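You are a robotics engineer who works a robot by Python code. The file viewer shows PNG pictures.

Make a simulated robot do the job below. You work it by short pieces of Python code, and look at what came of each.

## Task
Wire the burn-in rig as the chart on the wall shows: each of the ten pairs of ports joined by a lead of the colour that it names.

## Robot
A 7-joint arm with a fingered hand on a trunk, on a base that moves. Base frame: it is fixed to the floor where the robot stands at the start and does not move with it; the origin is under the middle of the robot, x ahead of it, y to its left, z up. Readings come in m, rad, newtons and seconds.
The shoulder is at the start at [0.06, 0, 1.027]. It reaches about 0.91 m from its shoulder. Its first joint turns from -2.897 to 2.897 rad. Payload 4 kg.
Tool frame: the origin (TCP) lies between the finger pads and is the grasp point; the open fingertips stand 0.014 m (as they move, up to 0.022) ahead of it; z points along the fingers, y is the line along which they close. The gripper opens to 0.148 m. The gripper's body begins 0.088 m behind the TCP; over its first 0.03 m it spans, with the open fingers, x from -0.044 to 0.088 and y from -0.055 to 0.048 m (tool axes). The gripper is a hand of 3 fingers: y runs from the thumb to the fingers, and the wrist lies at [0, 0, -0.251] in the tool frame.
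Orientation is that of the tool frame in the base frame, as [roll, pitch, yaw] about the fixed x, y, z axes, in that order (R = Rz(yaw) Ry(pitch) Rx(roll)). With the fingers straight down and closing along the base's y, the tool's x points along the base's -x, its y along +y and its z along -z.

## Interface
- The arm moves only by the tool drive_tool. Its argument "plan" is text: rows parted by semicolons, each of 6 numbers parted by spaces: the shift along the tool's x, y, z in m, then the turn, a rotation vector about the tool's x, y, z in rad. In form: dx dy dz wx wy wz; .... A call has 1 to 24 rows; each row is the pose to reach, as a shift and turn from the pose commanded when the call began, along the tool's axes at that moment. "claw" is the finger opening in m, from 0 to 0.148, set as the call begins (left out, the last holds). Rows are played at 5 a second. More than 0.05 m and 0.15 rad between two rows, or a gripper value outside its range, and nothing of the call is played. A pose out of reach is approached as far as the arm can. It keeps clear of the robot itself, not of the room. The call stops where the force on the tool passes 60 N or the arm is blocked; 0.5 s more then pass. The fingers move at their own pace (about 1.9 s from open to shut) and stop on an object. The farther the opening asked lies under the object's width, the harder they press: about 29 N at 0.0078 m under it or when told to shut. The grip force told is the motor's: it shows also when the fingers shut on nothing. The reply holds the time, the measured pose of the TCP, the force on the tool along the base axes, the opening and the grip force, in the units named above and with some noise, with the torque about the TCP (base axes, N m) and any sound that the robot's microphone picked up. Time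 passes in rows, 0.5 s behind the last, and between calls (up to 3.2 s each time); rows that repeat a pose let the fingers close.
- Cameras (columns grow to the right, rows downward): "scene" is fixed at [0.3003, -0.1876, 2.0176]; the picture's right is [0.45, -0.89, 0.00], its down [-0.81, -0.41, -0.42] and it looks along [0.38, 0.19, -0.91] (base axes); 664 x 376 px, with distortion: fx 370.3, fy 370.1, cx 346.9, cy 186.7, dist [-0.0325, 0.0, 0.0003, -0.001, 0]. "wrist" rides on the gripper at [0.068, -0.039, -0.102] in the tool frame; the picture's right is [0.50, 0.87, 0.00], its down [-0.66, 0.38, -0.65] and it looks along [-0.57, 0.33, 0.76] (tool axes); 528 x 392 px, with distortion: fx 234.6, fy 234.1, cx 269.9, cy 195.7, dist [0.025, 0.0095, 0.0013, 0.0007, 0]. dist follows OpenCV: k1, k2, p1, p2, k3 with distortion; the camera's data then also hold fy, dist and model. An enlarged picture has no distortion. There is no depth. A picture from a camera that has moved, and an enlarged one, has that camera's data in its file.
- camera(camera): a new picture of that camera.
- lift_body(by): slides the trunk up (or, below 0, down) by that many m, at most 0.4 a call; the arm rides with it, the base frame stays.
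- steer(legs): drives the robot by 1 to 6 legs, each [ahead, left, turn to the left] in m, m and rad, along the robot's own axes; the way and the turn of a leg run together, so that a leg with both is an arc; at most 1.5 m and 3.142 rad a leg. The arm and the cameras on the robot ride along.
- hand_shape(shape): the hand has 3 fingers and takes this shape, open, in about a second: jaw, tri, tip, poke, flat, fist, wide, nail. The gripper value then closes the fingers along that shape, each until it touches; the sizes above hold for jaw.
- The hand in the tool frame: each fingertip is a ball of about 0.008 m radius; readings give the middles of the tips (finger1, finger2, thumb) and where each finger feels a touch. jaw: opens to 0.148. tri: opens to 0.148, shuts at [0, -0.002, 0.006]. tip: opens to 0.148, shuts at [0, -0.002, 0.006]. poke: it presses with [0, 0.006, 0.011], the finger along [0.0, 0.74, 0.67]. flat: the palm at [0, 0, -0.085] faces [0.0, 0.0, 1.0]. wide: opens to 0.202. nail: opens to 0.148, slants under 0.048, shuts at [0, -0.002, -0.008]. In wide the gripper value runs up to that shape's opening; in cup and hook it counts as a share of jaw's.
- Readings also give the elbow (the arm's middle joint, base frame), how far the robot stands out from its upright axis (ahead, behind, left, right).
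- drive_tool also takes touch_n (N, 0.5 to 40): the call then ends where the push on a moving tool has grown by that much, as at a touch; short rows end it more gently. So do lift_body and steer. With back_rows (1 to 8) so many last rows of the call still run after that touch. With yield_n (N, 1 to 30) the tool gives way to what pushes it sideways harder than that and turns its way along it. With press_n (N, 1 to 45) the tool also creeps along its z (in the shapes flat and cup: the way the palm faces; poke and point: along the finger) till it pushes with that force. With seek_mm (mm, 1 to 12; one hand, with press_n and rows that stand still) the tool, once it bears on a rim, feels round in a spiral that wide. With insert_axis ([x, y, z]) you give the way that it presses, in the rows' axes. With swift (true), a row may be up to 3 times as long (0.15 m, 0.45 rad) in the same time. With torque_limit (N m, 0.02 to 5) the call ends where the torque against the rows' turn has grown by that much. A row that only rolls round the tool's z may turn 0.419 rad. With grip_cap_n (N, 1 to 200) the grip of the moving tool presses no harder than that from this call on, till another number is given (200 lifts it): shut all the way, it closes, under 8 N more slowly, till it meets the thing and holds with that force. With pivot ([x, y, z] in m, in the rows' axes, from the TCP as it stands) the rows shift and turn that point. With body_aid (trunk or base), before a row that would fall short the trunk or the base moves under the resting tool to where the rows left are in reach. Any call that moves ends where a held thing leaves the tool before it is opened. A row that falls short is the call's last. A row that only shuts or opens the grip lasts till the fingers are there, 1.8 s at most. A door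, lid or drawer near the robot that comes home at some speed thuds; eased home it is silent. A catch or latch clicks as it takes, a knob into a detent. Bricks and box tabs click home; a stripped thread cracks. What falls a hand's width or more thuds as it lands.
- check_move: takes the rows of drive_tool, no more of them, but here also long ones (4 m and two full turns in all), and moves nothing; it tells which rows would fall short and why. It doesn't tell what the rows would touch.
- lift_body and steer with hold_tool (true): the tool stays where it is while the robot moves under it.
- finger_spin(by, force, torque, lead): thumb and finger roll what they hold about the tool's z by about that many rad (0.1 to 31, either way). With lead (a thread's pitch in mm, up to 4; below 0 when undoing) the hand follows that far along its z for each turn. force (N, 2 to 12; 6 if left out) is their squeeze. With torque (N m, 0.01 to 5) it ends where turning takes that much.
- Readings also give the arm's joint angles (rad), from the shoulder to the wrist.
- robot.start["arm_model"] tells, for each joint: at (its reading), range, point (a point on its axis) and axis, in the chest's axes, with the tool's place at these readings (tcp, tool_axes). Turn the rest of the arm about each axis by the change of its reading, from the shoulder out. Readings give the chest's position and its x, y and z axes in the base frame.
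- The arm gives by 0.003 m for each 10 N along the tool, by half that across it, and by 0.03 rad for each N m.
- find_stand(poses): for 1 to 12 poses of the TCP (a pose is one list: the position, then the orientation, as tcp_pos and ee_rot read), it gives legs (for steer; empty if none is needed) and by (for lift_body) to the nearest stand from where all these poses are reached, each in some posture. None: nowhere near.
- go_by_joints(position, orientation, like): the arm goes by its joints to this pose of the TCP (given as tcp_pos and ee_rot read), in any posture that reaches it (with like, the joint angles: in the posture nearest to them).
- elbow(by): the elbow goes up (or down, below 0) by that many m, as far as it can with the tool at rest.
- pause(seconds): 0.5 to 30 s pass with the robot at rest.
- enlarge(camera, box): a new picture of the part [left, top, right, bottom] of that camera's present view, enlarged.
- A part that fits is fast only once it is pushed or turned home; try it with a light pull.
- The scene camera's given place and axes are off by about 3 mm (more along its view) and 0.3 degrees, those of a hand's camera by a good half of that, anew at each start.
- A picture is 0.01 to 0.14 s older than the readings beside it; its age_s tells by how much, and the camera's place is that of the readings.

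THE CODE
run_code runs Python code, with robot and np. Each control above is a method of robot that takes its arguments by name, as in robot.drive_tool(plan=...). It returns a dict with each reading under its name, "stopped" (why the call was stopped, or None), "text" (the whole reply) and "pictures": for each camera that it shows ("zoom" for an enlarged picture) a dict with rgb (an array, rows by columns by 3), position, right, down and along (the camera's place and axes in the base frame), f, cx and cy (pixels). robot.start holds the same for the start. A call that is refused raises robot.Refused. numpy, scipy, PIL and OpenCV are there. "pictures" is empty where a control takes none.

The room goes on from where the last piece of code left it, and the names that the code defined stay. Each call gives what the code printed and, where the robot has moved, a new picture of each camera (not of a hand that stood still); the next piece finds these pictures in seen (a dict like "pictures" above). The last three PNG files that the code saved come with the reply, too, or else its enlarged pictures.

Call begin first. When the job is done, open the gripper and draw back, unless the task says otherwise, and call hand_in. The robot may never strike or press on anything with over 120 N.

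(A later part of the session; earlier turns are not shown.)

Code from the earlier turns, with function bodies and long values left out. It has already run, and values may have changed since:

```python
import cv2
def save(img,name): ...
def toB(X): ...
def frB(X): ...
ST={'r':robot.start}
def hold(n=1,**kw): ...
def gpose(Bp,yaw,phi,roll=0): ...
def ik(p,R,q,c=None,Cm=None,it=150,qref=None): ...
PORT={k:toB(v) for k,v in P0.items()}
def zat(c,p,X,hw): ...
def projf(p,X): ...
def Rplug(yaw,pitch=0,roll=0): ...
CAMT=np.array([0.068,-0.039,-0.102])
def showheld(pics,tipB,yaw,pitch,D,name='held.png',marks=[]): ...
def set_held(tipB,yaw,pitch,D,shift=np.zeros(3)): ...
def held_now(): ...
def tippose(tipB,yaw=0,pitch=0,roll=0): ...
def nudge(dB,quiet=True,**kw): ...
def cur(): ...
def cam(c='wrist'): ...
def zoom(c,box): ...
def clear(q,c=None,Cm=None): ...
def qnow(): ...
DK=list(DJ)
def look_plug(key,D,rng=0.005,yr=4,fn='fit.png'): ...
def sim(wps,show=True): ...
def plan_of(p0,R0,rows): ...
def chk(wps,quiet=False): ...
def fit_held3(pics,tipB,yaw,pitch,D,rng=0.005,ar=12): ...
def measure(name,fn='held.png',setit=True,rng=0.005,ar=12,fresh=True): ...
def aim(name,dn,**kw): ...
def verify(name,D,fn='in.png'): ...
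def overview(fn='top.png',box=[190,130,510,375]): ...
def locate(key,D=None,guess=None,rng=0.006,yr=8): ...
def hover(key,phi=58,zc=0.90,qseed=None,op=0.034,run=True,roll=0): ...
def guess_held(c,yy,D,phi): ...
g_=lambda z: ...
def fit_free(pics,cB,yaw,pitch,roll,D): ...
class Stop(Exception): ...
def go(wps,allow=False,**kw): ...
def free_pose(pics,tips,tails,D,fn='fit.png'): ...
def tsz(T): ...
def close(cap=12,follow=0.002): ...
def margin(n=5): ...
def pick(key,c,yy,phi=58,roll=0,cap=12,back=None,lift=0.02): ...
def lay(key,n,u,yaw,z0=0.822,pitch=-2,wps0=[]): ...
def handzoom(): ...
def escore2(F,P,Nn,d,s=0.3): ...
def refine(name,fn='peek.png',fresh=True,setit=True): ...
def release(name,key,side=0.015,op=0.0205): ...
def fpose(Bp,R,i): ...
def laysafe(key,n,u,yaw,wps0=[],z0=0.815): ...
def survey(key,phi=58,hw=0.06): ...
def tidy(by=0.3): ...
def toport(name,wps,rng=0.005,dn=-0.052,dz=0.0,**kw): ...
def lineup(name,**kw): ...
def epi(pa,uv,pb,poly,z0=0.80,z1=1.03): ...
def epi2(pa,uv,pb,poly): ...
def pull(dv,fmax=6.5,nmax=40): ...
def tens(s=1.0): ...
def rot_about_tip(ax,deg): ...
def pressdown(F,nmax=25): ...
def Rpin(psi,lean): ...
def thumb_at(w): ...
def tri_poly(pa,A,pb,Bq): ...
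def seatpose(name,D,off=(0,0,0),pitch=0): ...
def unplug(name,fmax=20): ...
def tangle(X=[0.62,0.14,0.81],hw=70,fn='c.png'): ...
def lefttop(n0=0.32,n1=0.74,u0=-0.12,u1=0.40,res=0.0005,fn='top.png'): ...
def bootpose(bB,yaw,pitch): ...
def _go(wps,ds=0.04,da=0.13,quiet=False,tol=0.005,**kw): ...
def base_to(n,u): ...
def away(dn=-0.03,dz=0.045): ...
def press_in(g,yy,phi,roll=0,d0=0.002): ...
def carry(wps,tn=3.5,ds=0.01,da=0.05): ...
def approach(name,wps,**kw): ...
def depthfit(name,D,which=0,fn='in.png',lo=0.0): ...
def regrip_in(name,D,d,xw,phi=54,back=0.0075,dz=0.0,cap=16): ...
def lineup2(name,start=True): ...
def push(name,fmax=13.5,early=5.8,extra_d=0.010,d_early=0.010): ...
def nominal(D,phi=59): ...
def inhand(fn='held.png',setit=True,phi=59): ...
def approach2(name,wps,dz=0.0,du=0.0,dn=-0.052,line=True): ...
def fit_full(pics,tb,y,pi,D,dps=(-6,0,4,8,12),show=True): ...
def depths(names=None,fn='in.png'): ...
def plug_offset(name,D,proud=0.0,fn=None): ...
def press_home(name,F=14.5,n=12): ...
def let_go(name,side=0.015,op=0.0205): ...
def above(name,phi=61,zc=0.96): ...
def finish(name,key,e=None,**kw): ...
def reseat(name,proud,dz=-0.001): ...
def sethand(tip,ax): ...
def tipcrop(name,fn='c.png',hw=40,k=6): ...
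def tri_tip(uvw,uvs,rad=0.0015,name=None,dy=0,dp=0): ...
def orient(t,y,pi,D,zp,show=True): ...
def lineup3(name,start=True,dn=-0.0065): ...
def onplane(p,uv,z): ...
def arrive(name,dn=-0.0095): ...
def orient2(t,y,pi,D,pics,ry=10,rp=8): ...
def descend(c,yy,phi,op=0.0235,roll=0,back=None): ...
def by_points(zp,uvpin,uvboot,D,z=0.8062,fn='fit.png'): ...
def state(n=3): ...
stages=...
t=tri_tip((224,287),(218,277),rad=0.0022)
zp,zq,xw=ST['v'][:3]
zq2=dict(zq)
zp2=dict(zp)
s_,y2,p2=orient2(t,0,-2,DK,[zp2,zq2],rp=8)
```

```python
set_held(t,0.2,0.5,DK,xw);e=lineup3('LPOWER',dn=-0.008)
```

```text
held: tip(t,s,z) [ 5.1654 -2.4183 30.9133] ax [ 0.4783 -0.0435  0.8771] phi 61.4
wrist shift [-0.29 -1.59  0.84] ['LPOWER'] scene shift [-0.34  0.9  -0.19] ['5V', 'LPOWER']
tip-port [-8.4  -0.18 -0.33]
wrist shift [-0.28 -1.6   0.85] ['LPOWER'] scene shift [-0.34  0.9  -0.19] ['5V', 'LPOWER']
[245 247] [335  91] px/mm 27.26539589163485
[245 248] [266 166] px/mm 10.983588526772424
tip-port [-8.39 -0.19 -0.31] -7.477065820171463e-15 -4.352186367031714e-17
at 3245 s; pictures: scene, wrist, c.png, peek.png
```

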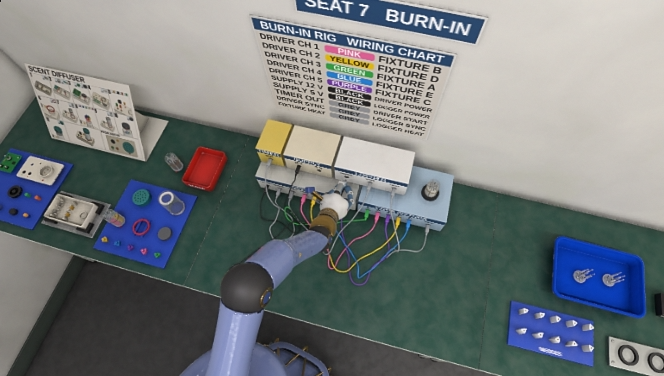

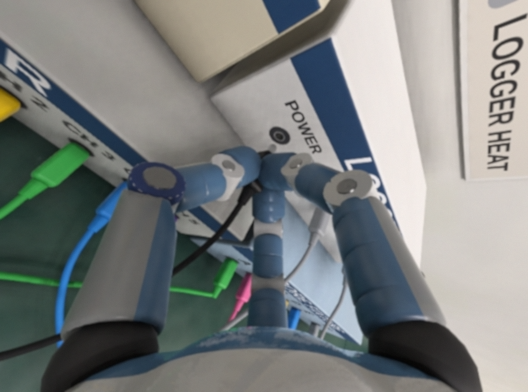

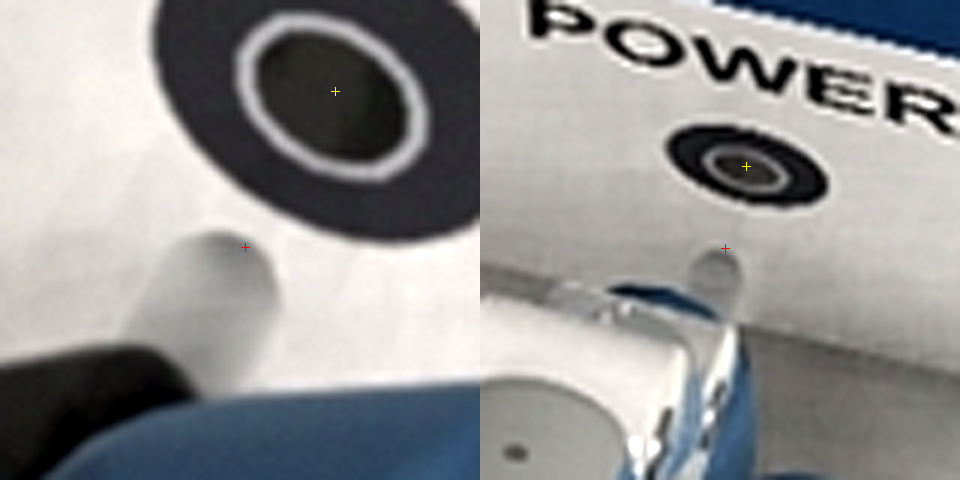

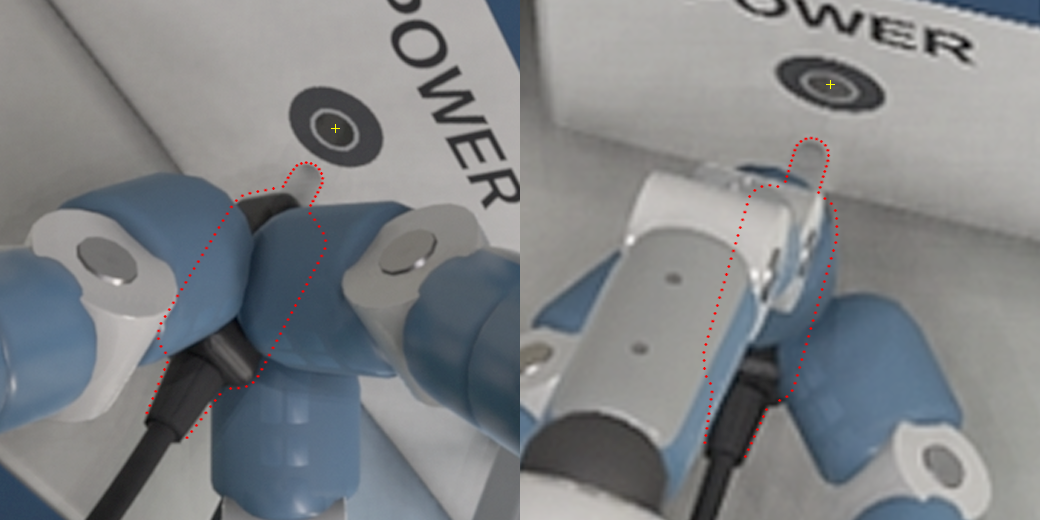

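```python
t=tri_tip((224,284),(235,272),rad=0.0022);e=t-PORT['LPOWER'];print(np.round(e*1e3,2))
if np.hypot(e[1],e[2])<0.0007:
    hold(1,grip_cap_n=15);ok=finish('LPOWER','k1a',e,d_early=0.005,fmax=13.2)
```

```text
resid mm [-0.06  0.16 -0.05 -0.17] change [-0.43  0.3   0.42]
held: tip(t,s,z) [ 5.3184 -2.6986 30.3206] ax [ 0.4783 -0.0435  0.8771] phi 61.4
[-8.83  0.11  0.11]
>> ['heard: snap']
0.5:0.1/-0.4/0.2(10) 2.0:1.6/-0.1/0.4(10) 3.5:3.0/0.0/1.5(15) 5.0:4.6/-0.8/1.5(15) 6.5:6.0/-0.3/2.0(15) 8.0:6.6/-0.2/2.5(14) 9.5:8.5/0.1/2.8(15) 11.0:10.3/0.1/2.2(14) 12.5:11.7/0.2/2.7(15) 14.0:8.7/-0.0/2.4(16)
SNAP ff 15.5 [[-1.2, -0.6, 9.2], [-5.9, 6.4, 4.0], [-6.1, -6.2, 4.0]]
9.1/0.1/3.2 11.3/-0.1/3.3 11.5/0.3/1.3 14.3/1.3/2.8 [[-1.3, -1.7, 8.5], [-6.7, 5.5, 3.5], [-5.6, -6.0, 3.8]]
open [-0.2 -0.   0.1] 0.0198 None
at 3270 s; pictures: scene, wrist, in.png
```

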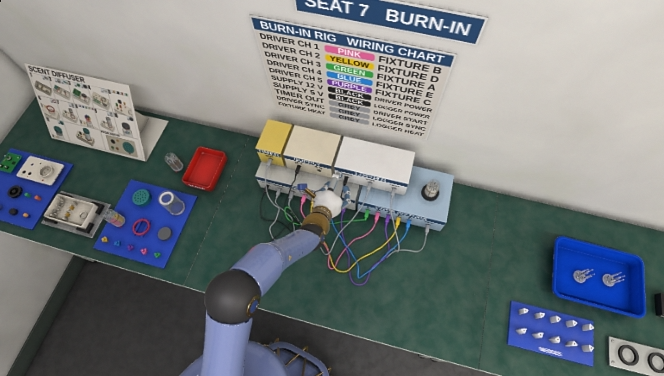

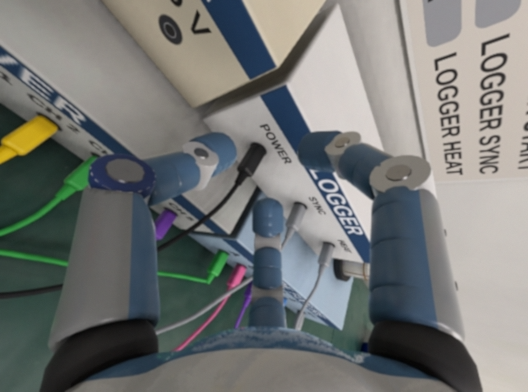

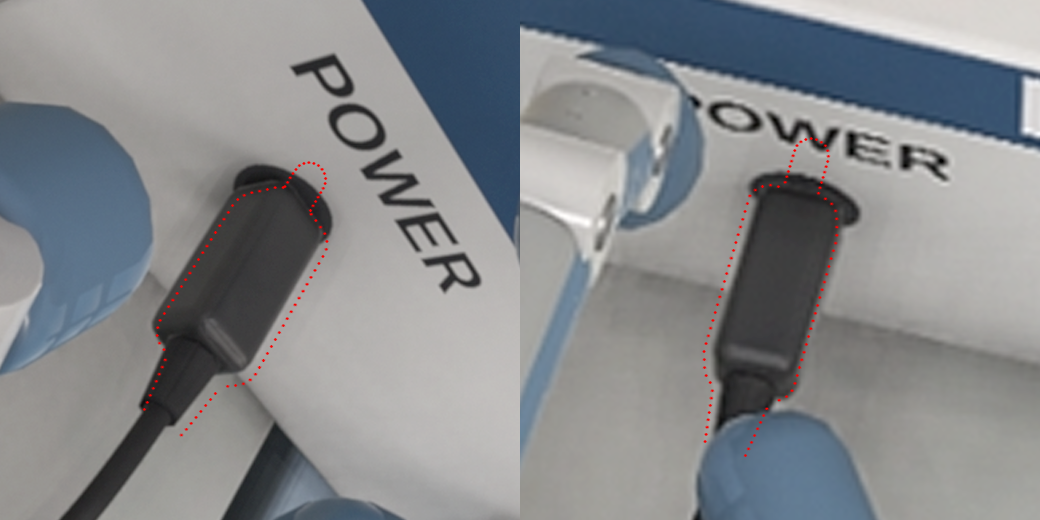

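```python
away(-0.03,0.04);r=nudge([-0.04,0.0,0.04],ds=0.02);r=nudge([0,-0.14,0],ds=0.03)
lefttop();dd=depths(['LPOWER','12V','LSYNC'])
```

```text
LPOWER  k1a  proud -1.7 mm, side -0.5, score 0.93
12V     k2b  proud -0.9 mm, side 0.4, score 0.94
LSYNC   g2b  proud 0.3 mm, side 0.0, score 0.61
at 3275 s; pictures: scene, wrist, top.png, in.png
```

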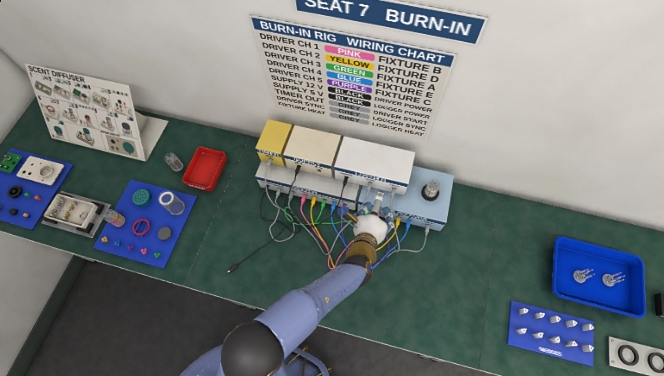

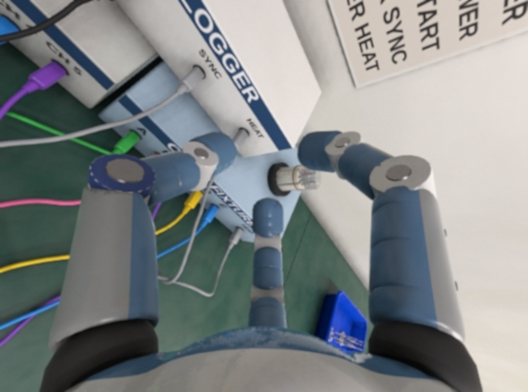

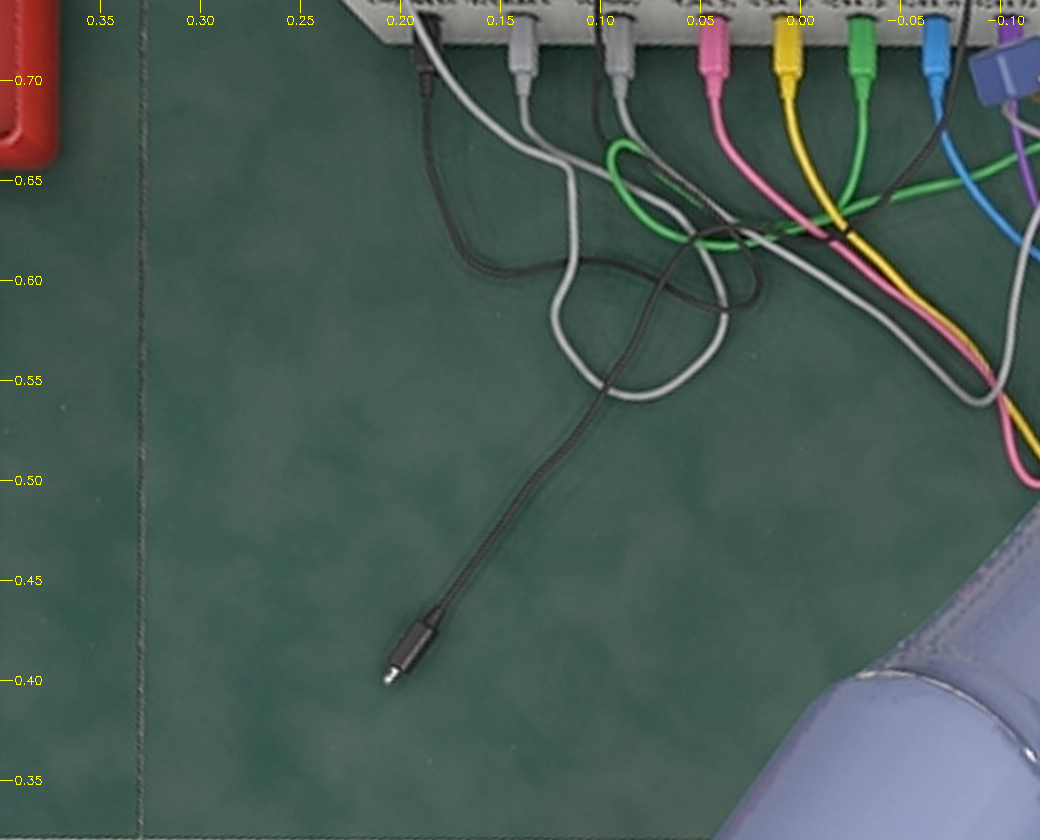

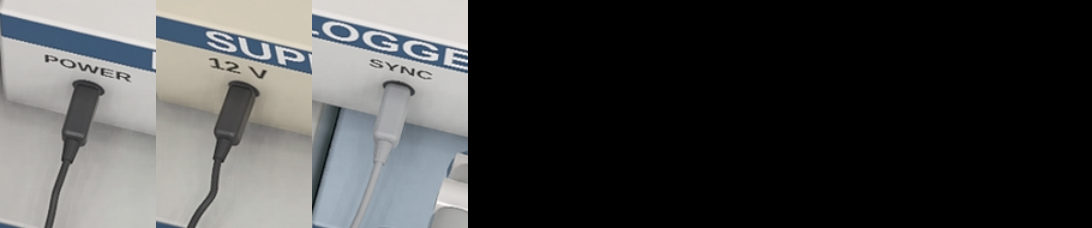

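```python
locate('k1b',guess=(0.418,0.194,143),rng=0.008,yr=10)
r=go(gpose([0.60,0.08,1.03],10,55),ds=0.03,da=0.1,claw=0.034)
ok=hover('k1b',55,1.0)
if ok:
    tidy();hold(2);c,yy,sc=look_plug('k1b',DK,0.005,5)
```

```text
scene k1b [0.4165 0.1923 0.8062] 142.8 0.57
t=3277 B [0.5971 0.0799 1.0421] F [ 0.1  0.1 -0.4] w 0.0334 ff 0.0 stop: None
q goal [-0.57  1.07 -0.34  1.41 -2.29 -1.63  1.38] 2.493184697908119e-07 {'wrist': 0.094, 'fore': 0.094, 'palm': 0.032, 'cam': 0.089}
every row is in reach
least clearance 0.053
t=3286 B [0.4148 0.1751 0.839 ] F [ 0.2  0.2 -0.4] w 0.0334 ff 0.2 stop: None
[-0.47  1.12 -0.23  1.42 -2.36 -1.53  1.36]
elbow [0.354 0.065 1.22 ] [-0.48  1.12 -0.23  1.42 -2.36 -1.53  1.36] None ['out of reach, approached as far as the arm can: row 1'] tcp-cmd [-1.7  0.5 -1.7]
plug k1b [0.4201 0.1931 0.8062] 142.7 score 0.58 vs map [3.6 0.8] -0.2
at 3288 s; pictures: scene, wrist, fit.png
```

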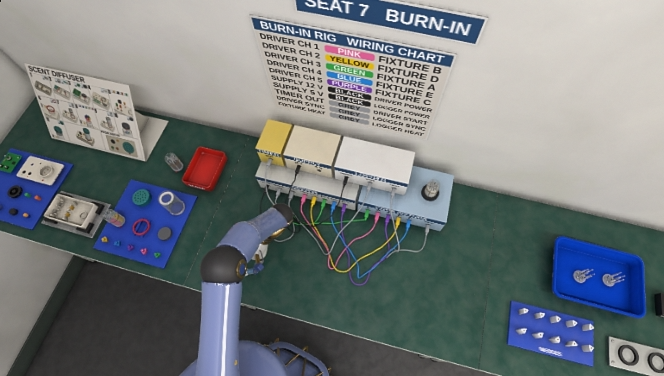

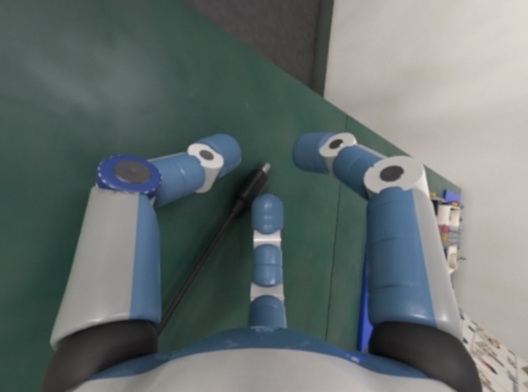

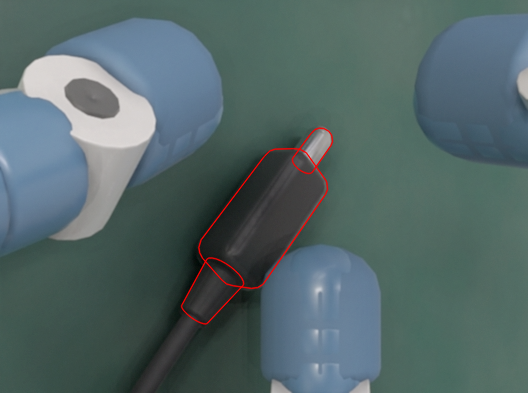

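```python
m=pick('k1b',c,yy,55,lift=0.012,cap=13,back=0.007);sethand([5.5,-1.0,34.0],[0.50,-0.04,0.865]);d=state(3)
tb,y,pi=held_now();W=cam();zp=zat('wrist',W,frB(tb)-Rplug(y,pi)[:,0]*0.016,70);showheld([zp],tb,y,pi,DK,'held.png')
```

```text
opening 0.0212 None
down at pinch z 0.8075 F [-1.1 -0.6  6.8] w 0.0202 touch [None, None, [-13.0, -14.5, 14.5]] tips z [0.8295 0.8082 0.8079]
closed: w 0.0104 ff 13.0 F [-0.5 -0.1  4.6] tips [[4.6, -0.6, 3.6], [-5.1, 13.0, 4.9], [-5.8, -10.1, 5.0]] touch [[2.5, -0.5, 12.0], [-6.1, 7.0, 4.7], [-4.8, -5.4, 5.1]]
margin 3.0 mm top ahead 5.0 touch [[-1.0, 0.1, 8.0], [-5.2, 6.4, 5.0], [-6.5, -5.1, 4.9]] top tip [3.4 0.2 3. ] w 0.0103 ff 9.3
top-side touch t 5.4 z 3.1 top tip [3.6 0.2 4. ] w 0.0103 F [ 0.2  0.2 -0.1]
at 3305 s; pictures: scene, wrist, held.png
```

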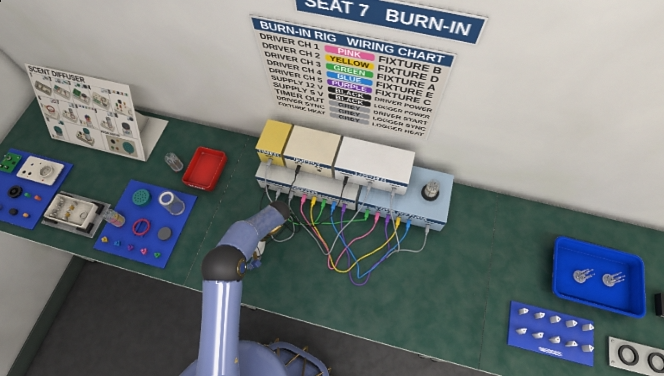

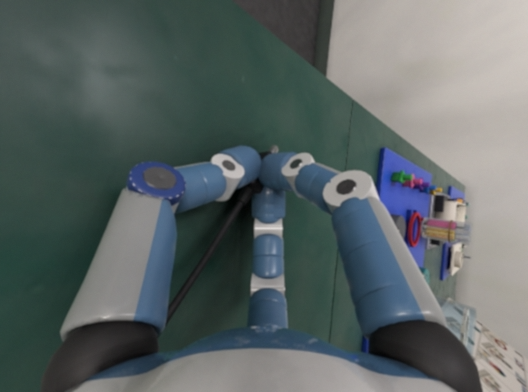

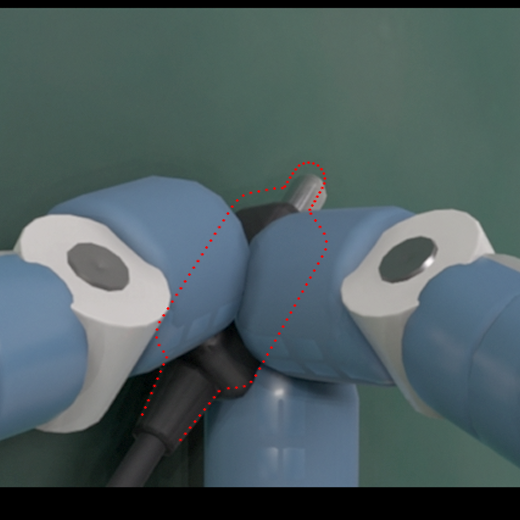

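```python
stages=[[tippose([0.41,0.21,0.85],138,-2),tippose([0.47,0.215,0.89],102,0)],[tippose([0.55,0.16,0.94],60,0)],[tippose([0.61,0.07,0.985],25,0),tippose([0.665,0.0,0.975],0,0)]]
for w_ in stages:
    r=carry(w_,tn=3,ds=0.012,da=0.04);d=state(2)
    if not d[0]>1.5: print('creeping');break
lefttop()
```

```text
every row is in reach
t=3310 B [0.4749 0.1827 0.9027] F [-0.5  0.1 -0.4] w 0.0105 ff 9.1 stop: None
top-side touch t 4.5 z 1.8 top tip [3.6 0.2 4. ] w 0.0105 F [ 0.  -0.1 -0.1]
every row is in reach
t=3316 B [0.5302 0.1316 0.9534] F [-0.5 -0.4 -0.3] w 0.0105 ff 9.1 stop: None
top-side touch t 3.5 z 1.4 top tip [ 2.5 -0.7  4.1] w 0.0105 F [ 0.4 -0.2 -0.1]
every row is in reach
t=3325 B [0.6295 0.0007 0.9886] F [ 1.1 -0.2 -0.5] w 0.0103 ff 8.7 stop: None
top-side touch t 3.5 z 0.9 top tip [ 2.5 -0.7  4.1] w 0.0103 F [ 0.1 -0.4 -0.5]
at 3326 s; pictures: scene, wrist, top.png
```

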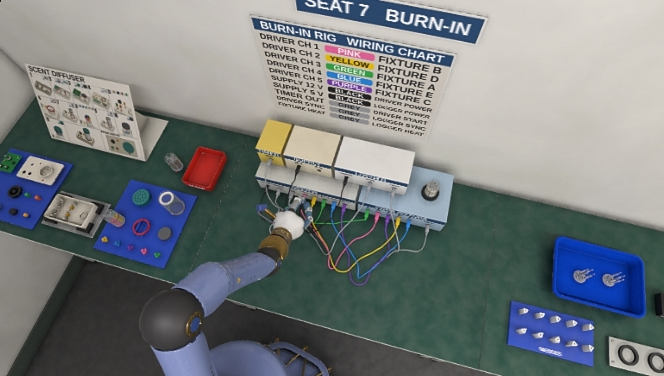

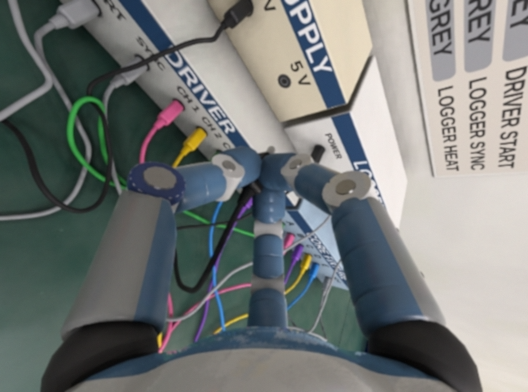

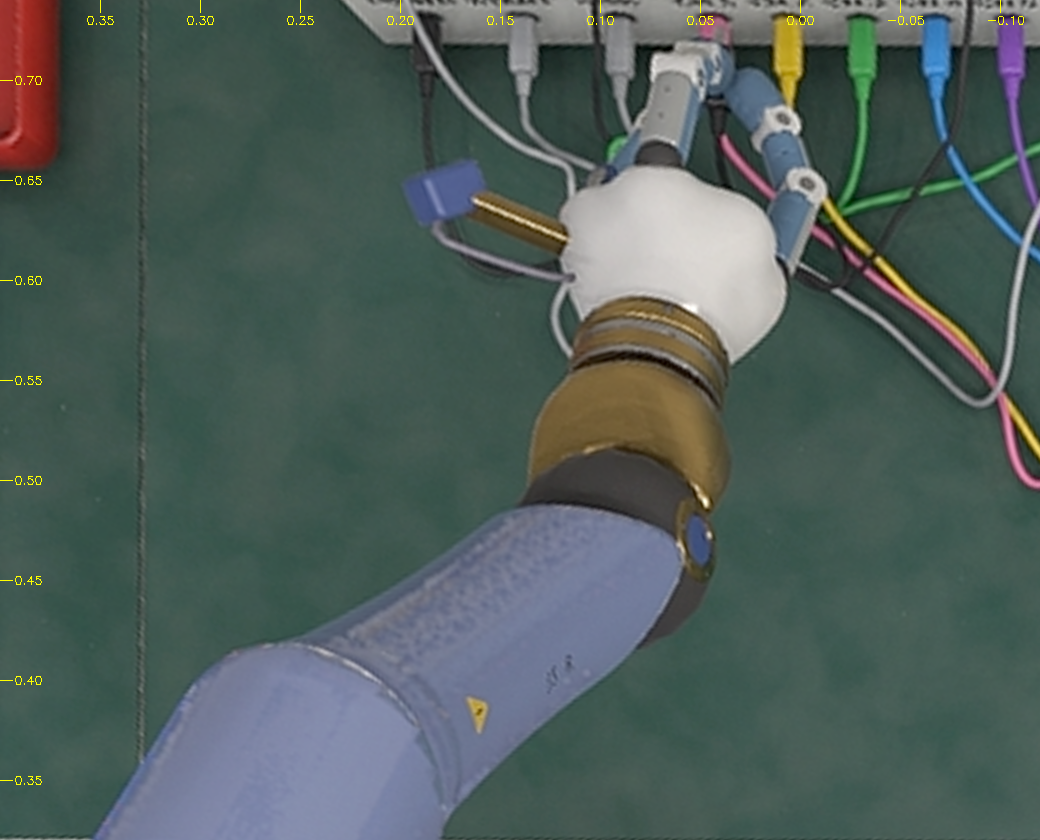

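```python
sethand([5.0,-1.5,32.0],[0.47,-0.04,0.88]);arrive('5V');d=state(2)
```

```text
every row is in reach
t=3329 B [ 0.6847 -0.0048  0.9447] F [-0.4 -0.3 -0.5] w 0.0103 ff 8.8 stop: None
elbow [0.291 0.037 1.336] [-0.44  0.72 -0.23  2.    0.02 -0.65  1.21] None ['out of reach, approached as far as the arm can: row 1'] tcp-cmd [-1.9  0.4  0.5]
t=3332 B [ 0.7207 -0.0052  0.9367] F [-0.3  0.4 -0.2] w 0.0103 ff 9.1 stop: None
margin 2.8 mm top ahead 2.0 touch [[-2.3, -0.3, 6.0], [-5.5, 6.6, 5.4], [-6.1, -6.1, 5.6]] top tip [ 2.5 -0.7  4.1] w 0.0103 ff 9.3
wrist shift [ 0.08 -1.36  1.09] ['5V'] scene shift [-0.58  0.62 -0.15] ['5V']
wrist shift [-0.11 -1.57  1.04] ['5V'] scene shift [0. 0. 0.] []
[247 246] [341  71] px/mm 26.91934679500997
[245 248] [273 157] px/mm 10.891203440507313
tip-port [-9.69 -0.21 -0.05] -9.58108463610512e-15 -3.9015228057037145e-16
top-side touch t 3.4 z 1.9 top tip [ 2.5 -0.7  4.1] w 0.0103 F [ 0.2  0.2 -0.2]
at 3337 s; pictures: scene, wrist, c.png, peek.png
```

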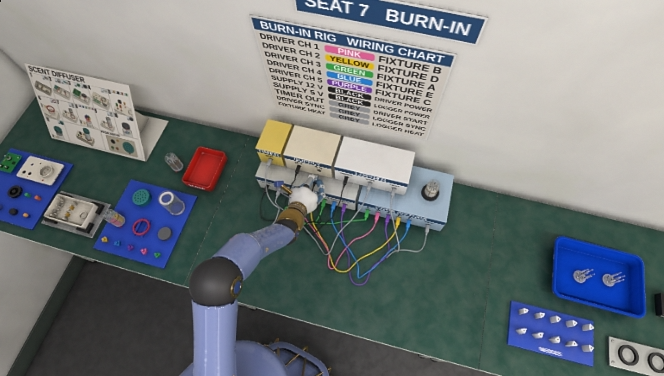

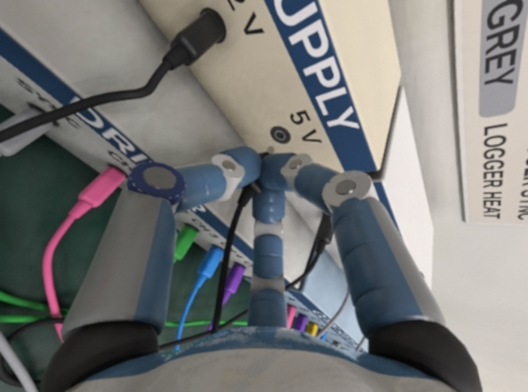

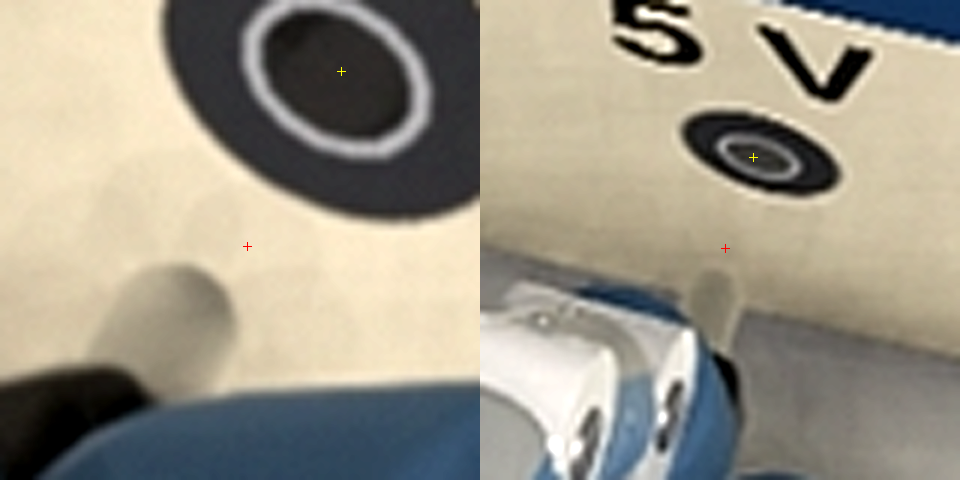

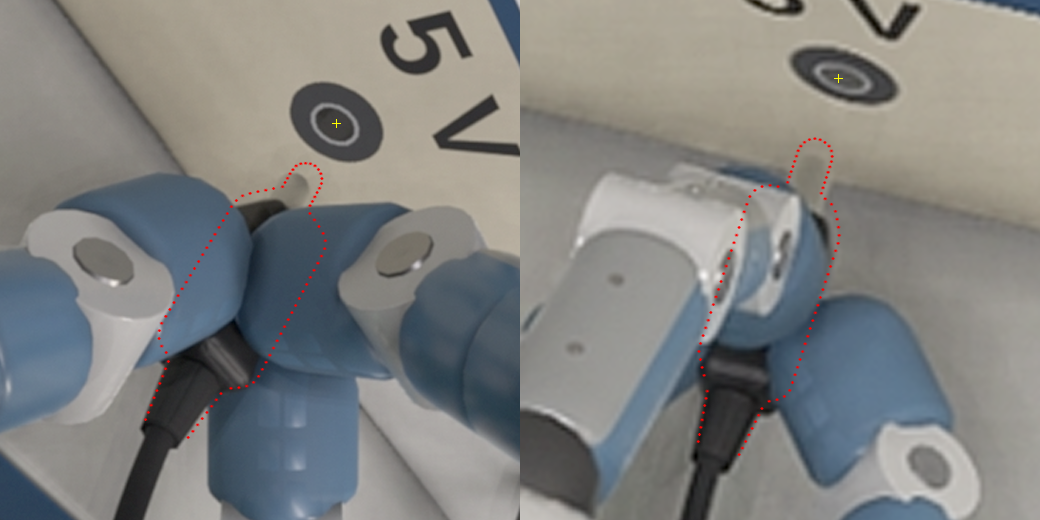

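```python
t=tri_tip((183,316),(227,294),rad=0.0022);zp,zq,xw=ST['v'][:3]
zq2=dict(zq);zq2['cx']=zq['cx']+6/6;zq2['cy']=zq['cy']-1/6;zp2=dict(zp);zp2['cy']=zp['cy']+5/6;zp2['cx']=zp['cx']-4/6
orient(t,0,-2,DK,zp2);s_,y2,p2=orient2(t,0,-2,DK,[zp2,zq2],rp=8);showheld([zp2,zq2],t,y2,p2,DK,'held.png',[PORT['5V']])
```

```text
resid mm [-0.08  0.16 -0.04 -0.18] change [-2.24  0.49 -0.63]
held: tip(t,s,z) [ 3.3806 -1.9039 30.3065] ax [ 0.4707 -0.0401  0.8814] phi 61.9
p-10:y-6.5(1.79) p-8:y-5.0(1.93) p-6:y-3.5(2.01) p-4:y-2.0(2.11) p-2:y-0.5(1.86) p0:y1.0(1.58) p2:y2.5(1.45) p4:y2.5(1.42) p6:y4.0(1.42)
p-10:y-6.5(2.84) p-8:y-5.0(2.87) p-6:y-3.5(2.70) p-4:y-2.0(2.92) p-2:y-0.5(3.42) p0:y-0.5(3.08) p2:y-1.0(2.65) p4:y-1.5(2.61) p6:y-1.5(2.50)
at 3337 s; pictures: held.png
```

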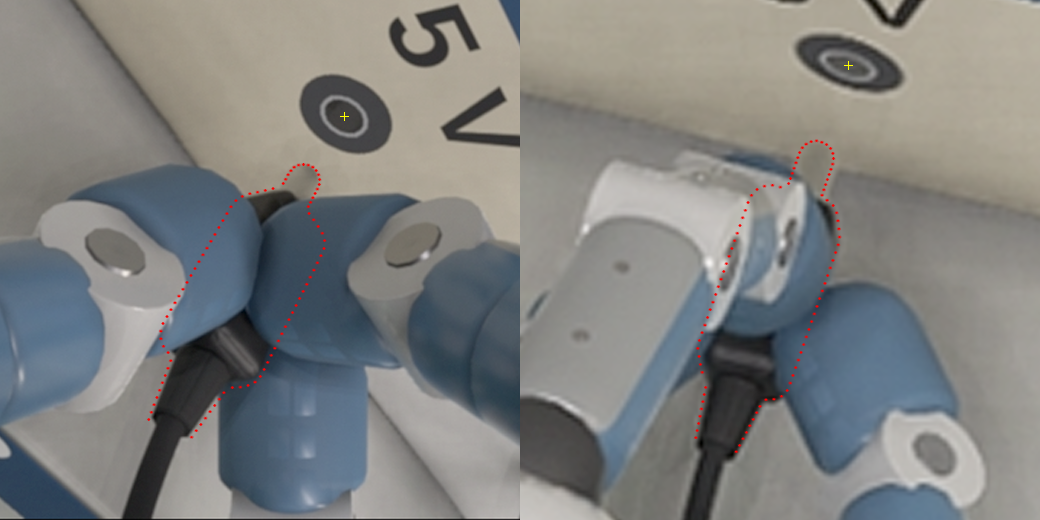

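```python
set_held(t,-0.8,-2.6,DK,xw);e=lineup3('5V',dn=-0.008)
```

```text
held: tip(t,s,z) [ 3.3806 -1.9039 30.3065] ax [ 0.4304 -0.0261  0.9022] phi 64.5
wrist shift [-0.12 -1.82  1.22] ['5V'] scene shift [-0.59  0.64 -0.15] ['5V']
tip-port [-8.02 -0.25  0.18]
wrist shift [-0.13 -1.83  1.21] ['5V'] scene shift [-0.59  0.64 -0.15] ['5V']
[245 247] [314 102] px/mm 27.19173246313384
[247 246] [269 172] px/mm 10.769654355511596
tip-port [-8.02 -0.26  0.17] -7.220195082570517e-15 -2.94698912781584e-15
at 3339 s; pictures: scene, wrist, c.png, peek.png
```

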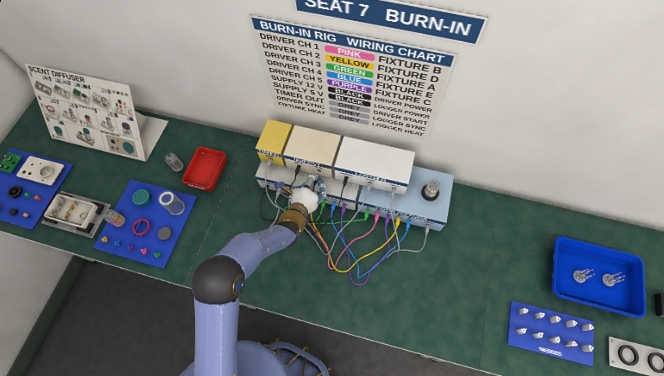

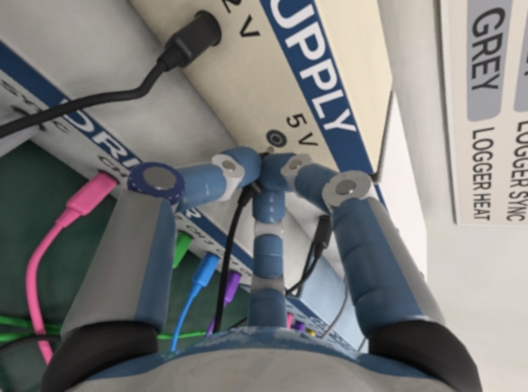

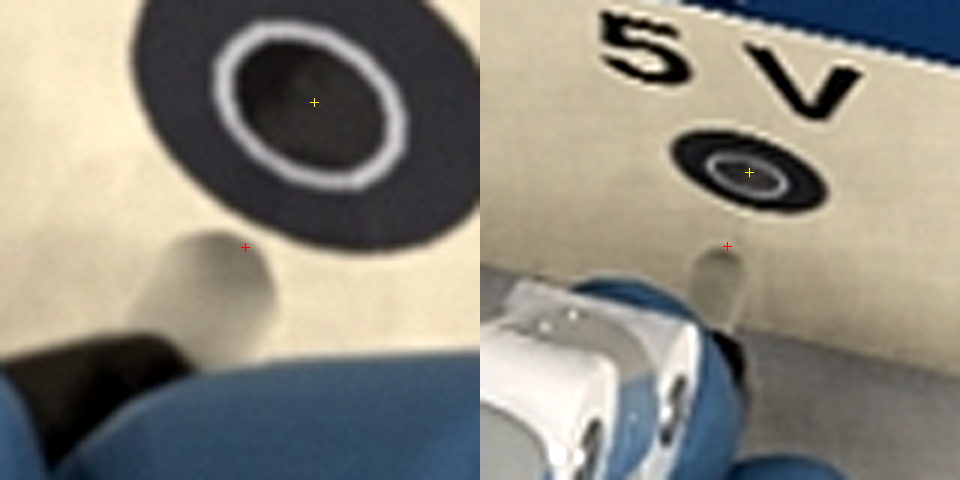

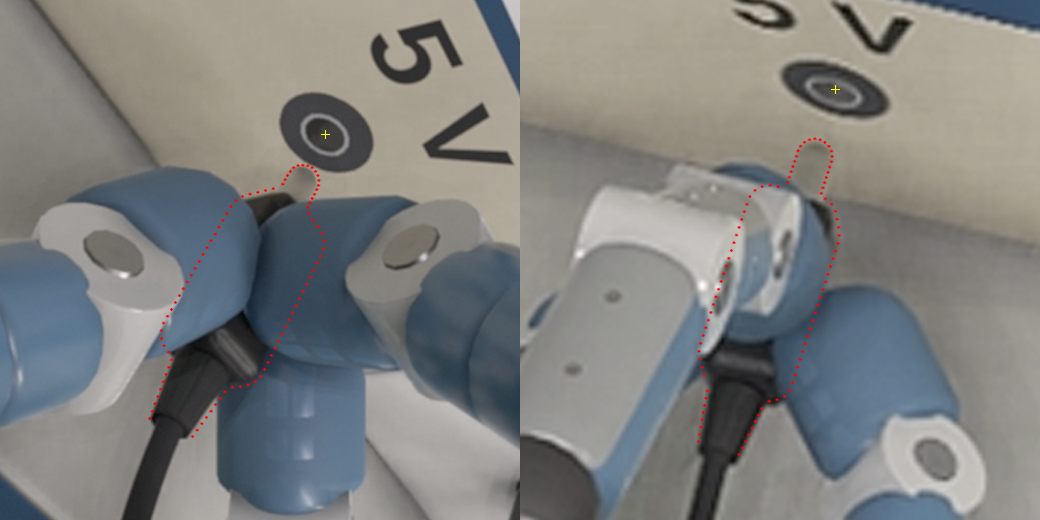

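```python
t=tri_tip((221,286),(240,272),rad=0.0022);e=t-PORT['5V'];print(np.round(e*1e3,2))
if np.hypot(e[1],e[2])<0.0007:
    hold(1,grip_cap_n=15);ok=finish('5V','k1b',e,d_early=0.005,fmax=13.2)
```

```text
resid mm [-0.09  0.23 -0.08 -0.24] change [-0.27 -0.01 -0.15]
held: tip(t,s,z) [ 3.1328 -1.8846 30.1268] ax [ 0.4304 -0.0261  0.9022] phi 64.5
[-8.29 -0.27  0.03]
>> ['heard: snap']
0.5:-0.4/-0.0/0.0(11) 2.0:1.5/-0.6/0.3(11) 3.5:2.9/-0.3/0.5(15) 5.0:4.1/-0.3/1.0(15) 6.5:5.3/0.4/0.7(16) 8.0:7.6/-0.2/0.8(15) 9.5:9.2/-0.6/2.0(15) 11.0:10.0/-0.1/1.5(15) 12.5:8.7/-0.2/1.5(15) 14.0:8.9/-0.0/1.5(15)
SNAP ff 15.3 [[-2.7, 0.7, 5.2], [-5.3, 7.3, 4.3], [-6.1, -6.0, 3.9]]
9.9/-0.6/1.3 13.2/-0.3/1.8 15.2/-0.4/1.1 [[-3.1, -0.3, 5.9], [-6.3, 7.0, 3.9], [-5.4, -6.0, 4.6]]
open [-0.1  0.4  0. ] 0.0202 None
at 3363 s; pictures: scene, wrist, in.png
```

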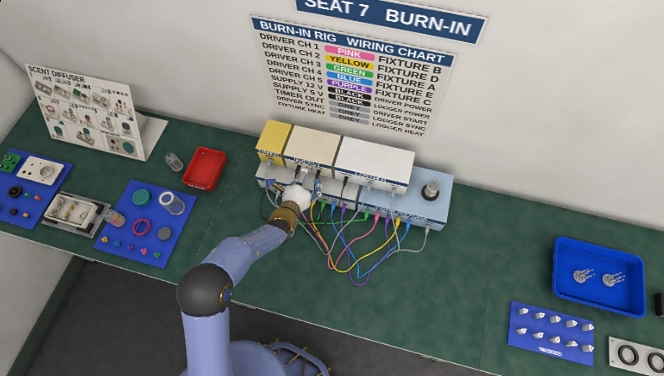

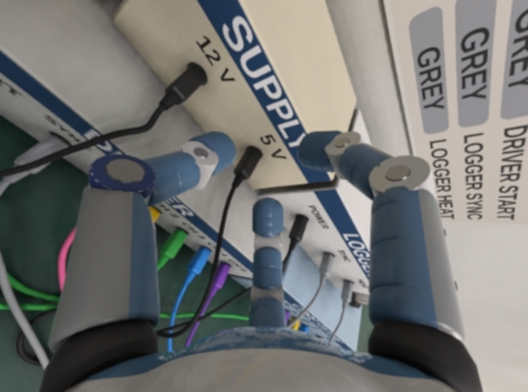

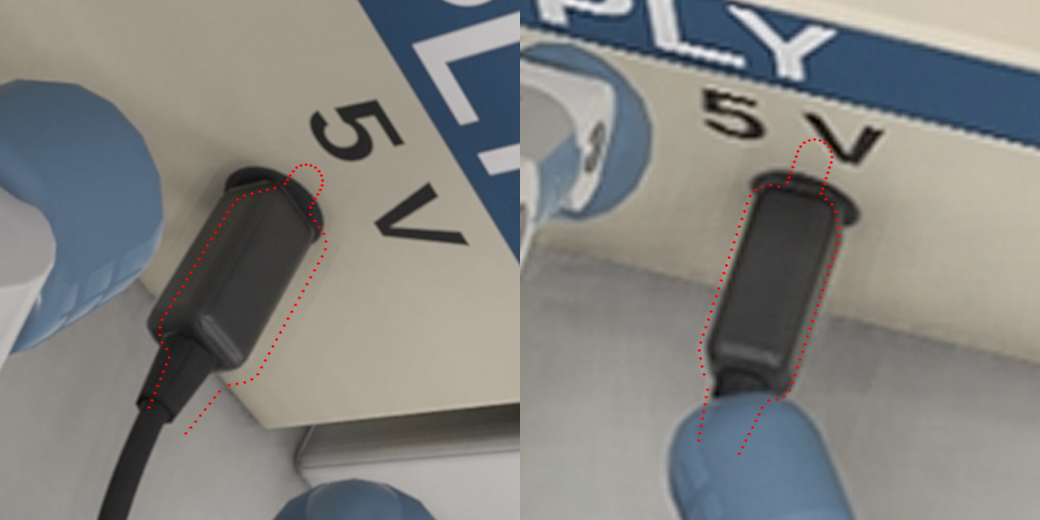

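```python
away(-0.02,0.05);r=nudge([-0.05,0.0,0.05],ds=0.02)
w_=[gpose([0.60,-0.15,1.10],-15,50),gpose([0.50,-0.45,1.10],-50,45)];assert chk(w_) and sim(w_,False)>0.03
r=go(w_,ds=0.03,da=0.1,touch_n=5);hold(2)
dd=depths()
z=zoom('scene',[240,5,460,150]);save(z['rgb'],'chart.png')
z=zoom('scene',[235,135,465,295]);save(cv2.resize(g_(z),None,fx=1.7,fy=1.7,interpolation=cv2.INTER_CUBIC),'c.png')
```

```text
every row is in reach
t=3388 B [ 0.4977 -0.4519  1.1119] F [ 0.3 -0.6 -0.2] w 0.0389 ff 0.0 stop: None
DPOWER  k2a  proud -1.5 mm, side -0.3, score 0.81
START   g1b  proud 0.8 mm, side -0.1, score 0.86
DSYNC   g2a  proud 0.6 mm, side -0.7, score 0.85
CH1     pk2  proud -0.1 mm, side -0.6, score 1.00
CH2     ye2  proud 0.3 mm, side -0.5, score 1.00
CH3     gr1  proud 0.2 mm, side -1.3, score 0.99
CH4     bl2  proud 0.1 mm, side -0.6, score 1.00
CH5     pu2  proud 0.4 mm, side -0.7, score 1.00
A       gr2  proud -0.4 mm, side -0.2, score 0.99
B       pk1  proud -0.3 mm, side -0.3, score 1.00
C       pu1  proud 0.3 mm, side -0.7, score 1.00
D       ye1  proud 0.3 mm, side 0.1, score 1.00
E       bl1  proud 0.5 mm, side 0.5, score 1.00
FHEAT   g3b  proud 0.3 mm, side 0.4, score 0.89
OUT     g1a  proud -1.4 mm, side 0.6, score 0.69
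12V     k2b  proud -0.7 mm, side 0.4, score 0.94
5V      k1b  proud -1.7 mm, side -0.1, score 0.91
LPOWER  k1a  proud -1.7 mm, side -0.5, score 0.94
LSYNC   g2b  proud 0.4 mm, side 0.0, score 0.59
LHEAT   g3a  proud -0.6 mm, side 0.1, score 0.58
at 3388 s; pictures: scene, wrist, in.png, chart.png, c.png
```

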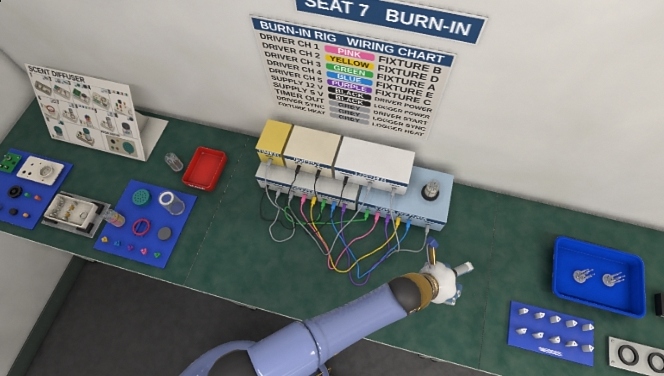

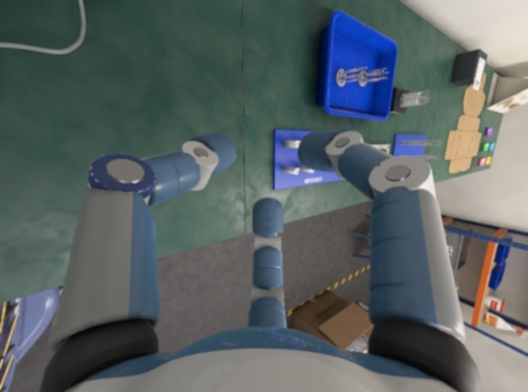

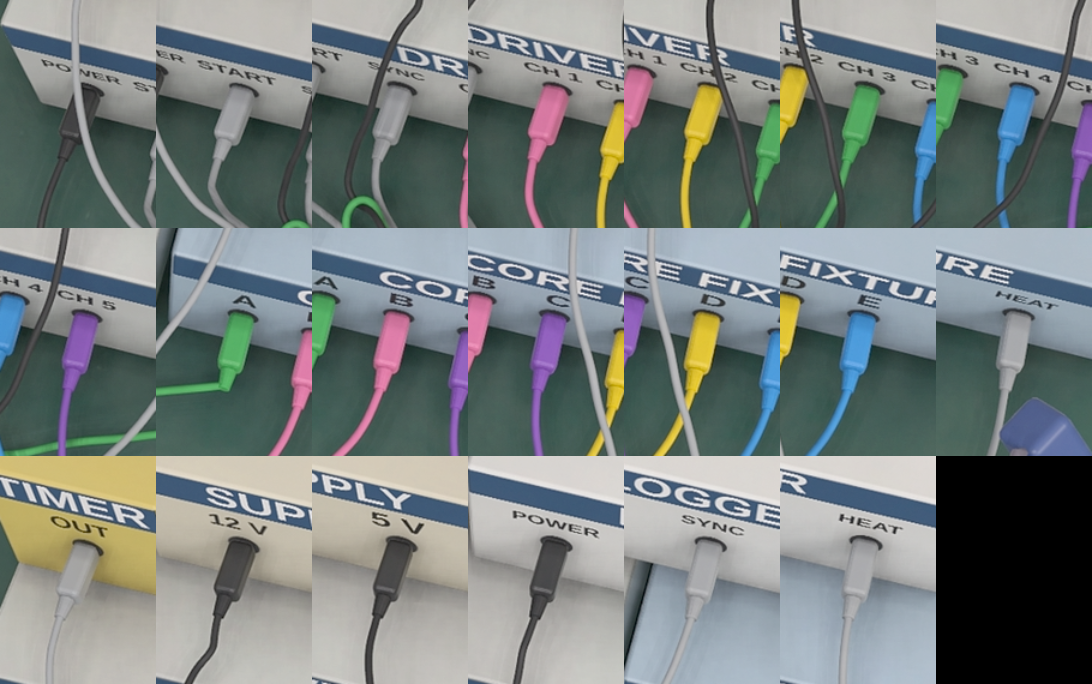

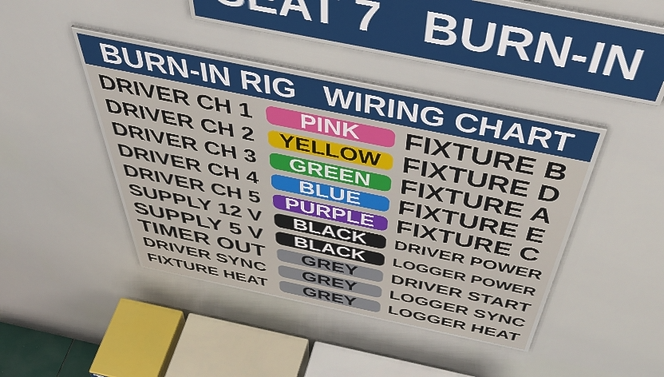

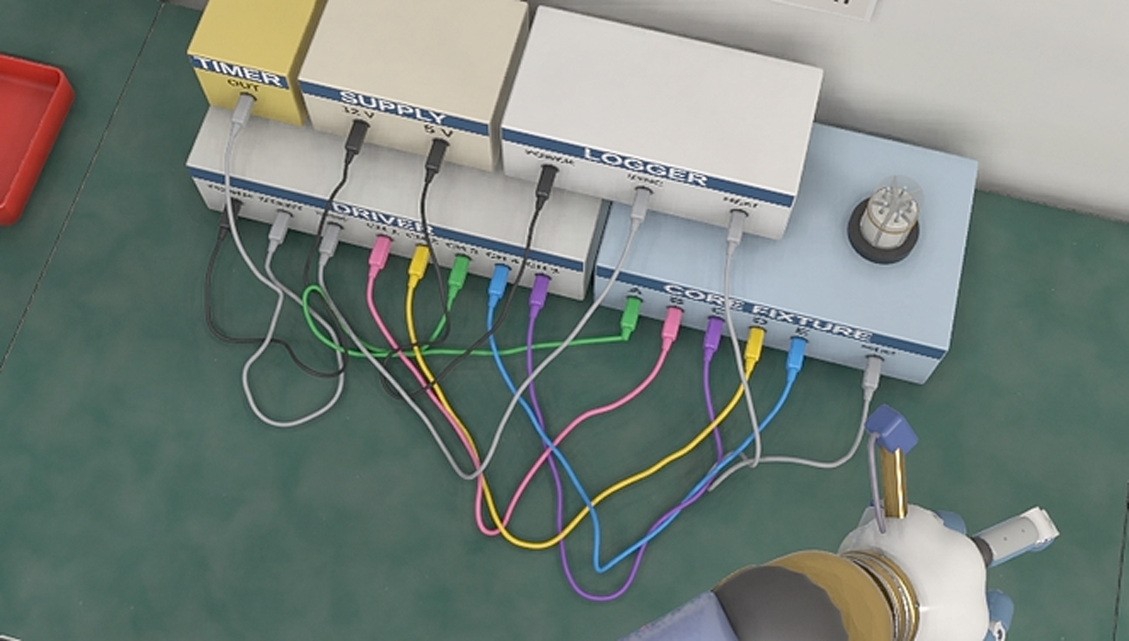

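```python
def camview(u,phi,yaw=0,zp_=1.02,nc=0.712):
    p,R=gpose([0.7,u,zp_],yaw,phi);cpos=toB(p+R@CAMT);sh=np.array([nc-cpos[0],u-cpos[1],0]);p=p+frB(sh)-frB(np.zeros(3));return p,R
W=cam();p0,R0=cur()
for phi in (10,20,30,40):
    p,R=camview(0.11,phi);dR=R@R0.T;Wp=dict(W);Wp['position']=p+dR@(W['position']-p0)
    for k in ('right','down','along'): Wp[k]=dR@W[k]
    q,e_=ik(p,R,qnow())
    print(phi,'tcp',np.round(toB(p),3),'cam',np.round(toB(Wp['position']),3),{k:np.round(projf(Wp,frB(PORT[k]))).tolist() for k in ('DPOWER','START','DSYNC','CH1','CH2')},np.round(q,2),round(e_,4),min(clear(q).values()))
```

```text
10 tcp [0.691 0.042 1.027] cam [0.711 0.11  1.139] {'DPOWER': [184.0, -67.0], 'START': [220.0, 0.0], 'DSYNC': [246.0, 51.0], 'CH1': [267.0, 89.0], 'CH2': [281.0, 115.0]} [-0.3   0.86 -0.    0.9  -0.02  1.21  1.14] 0.0 0.141
20 tcp [0.71  0.042 1.029] cam [0.711 0.11  1.142] {'DPOWER': [138.0, -24.0], 'START': [178.0, 34.0], 'DSYNC': [207.0, 79.0], 'CH1': [231.0, 114.0], 'CH2': [247.0, 137.0]} [-0.3   0.77  0.    1.1  -0.04  0.93  1.16] 0.0 0.137
30 tcp [0.729 0.042 1.03 ] cam [0.71  0.11  1.141] {'DPOWER': [90.0, 11.0], 'START': [136.0, 65.0], 'DSYNC': [170.0, 107.0], 'CH1': [198.0, 139.0], 'CH2': [216.0, 161.0]} [-0.31  0.71 -0.    1.26 -0.08  0.65  1.2 ] 0.0 0.13
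40 tcp [0.747 0.042 1.03 ] cam [0.71  0.11  1.137] {'DPOWER': [36.0, 44.0], 'START': [92.0, 97.0], 'DSYNC': [133.0, 137.0], 'CH1': [165.0, 168.0], 'CH2': [186.0, 188.0]} [-0.32  0.69 -0.02  1.38 -0.15  0.38  1.27] 0.0 0.12
at 3388 s; pictures: none, as the robot has not moved
```

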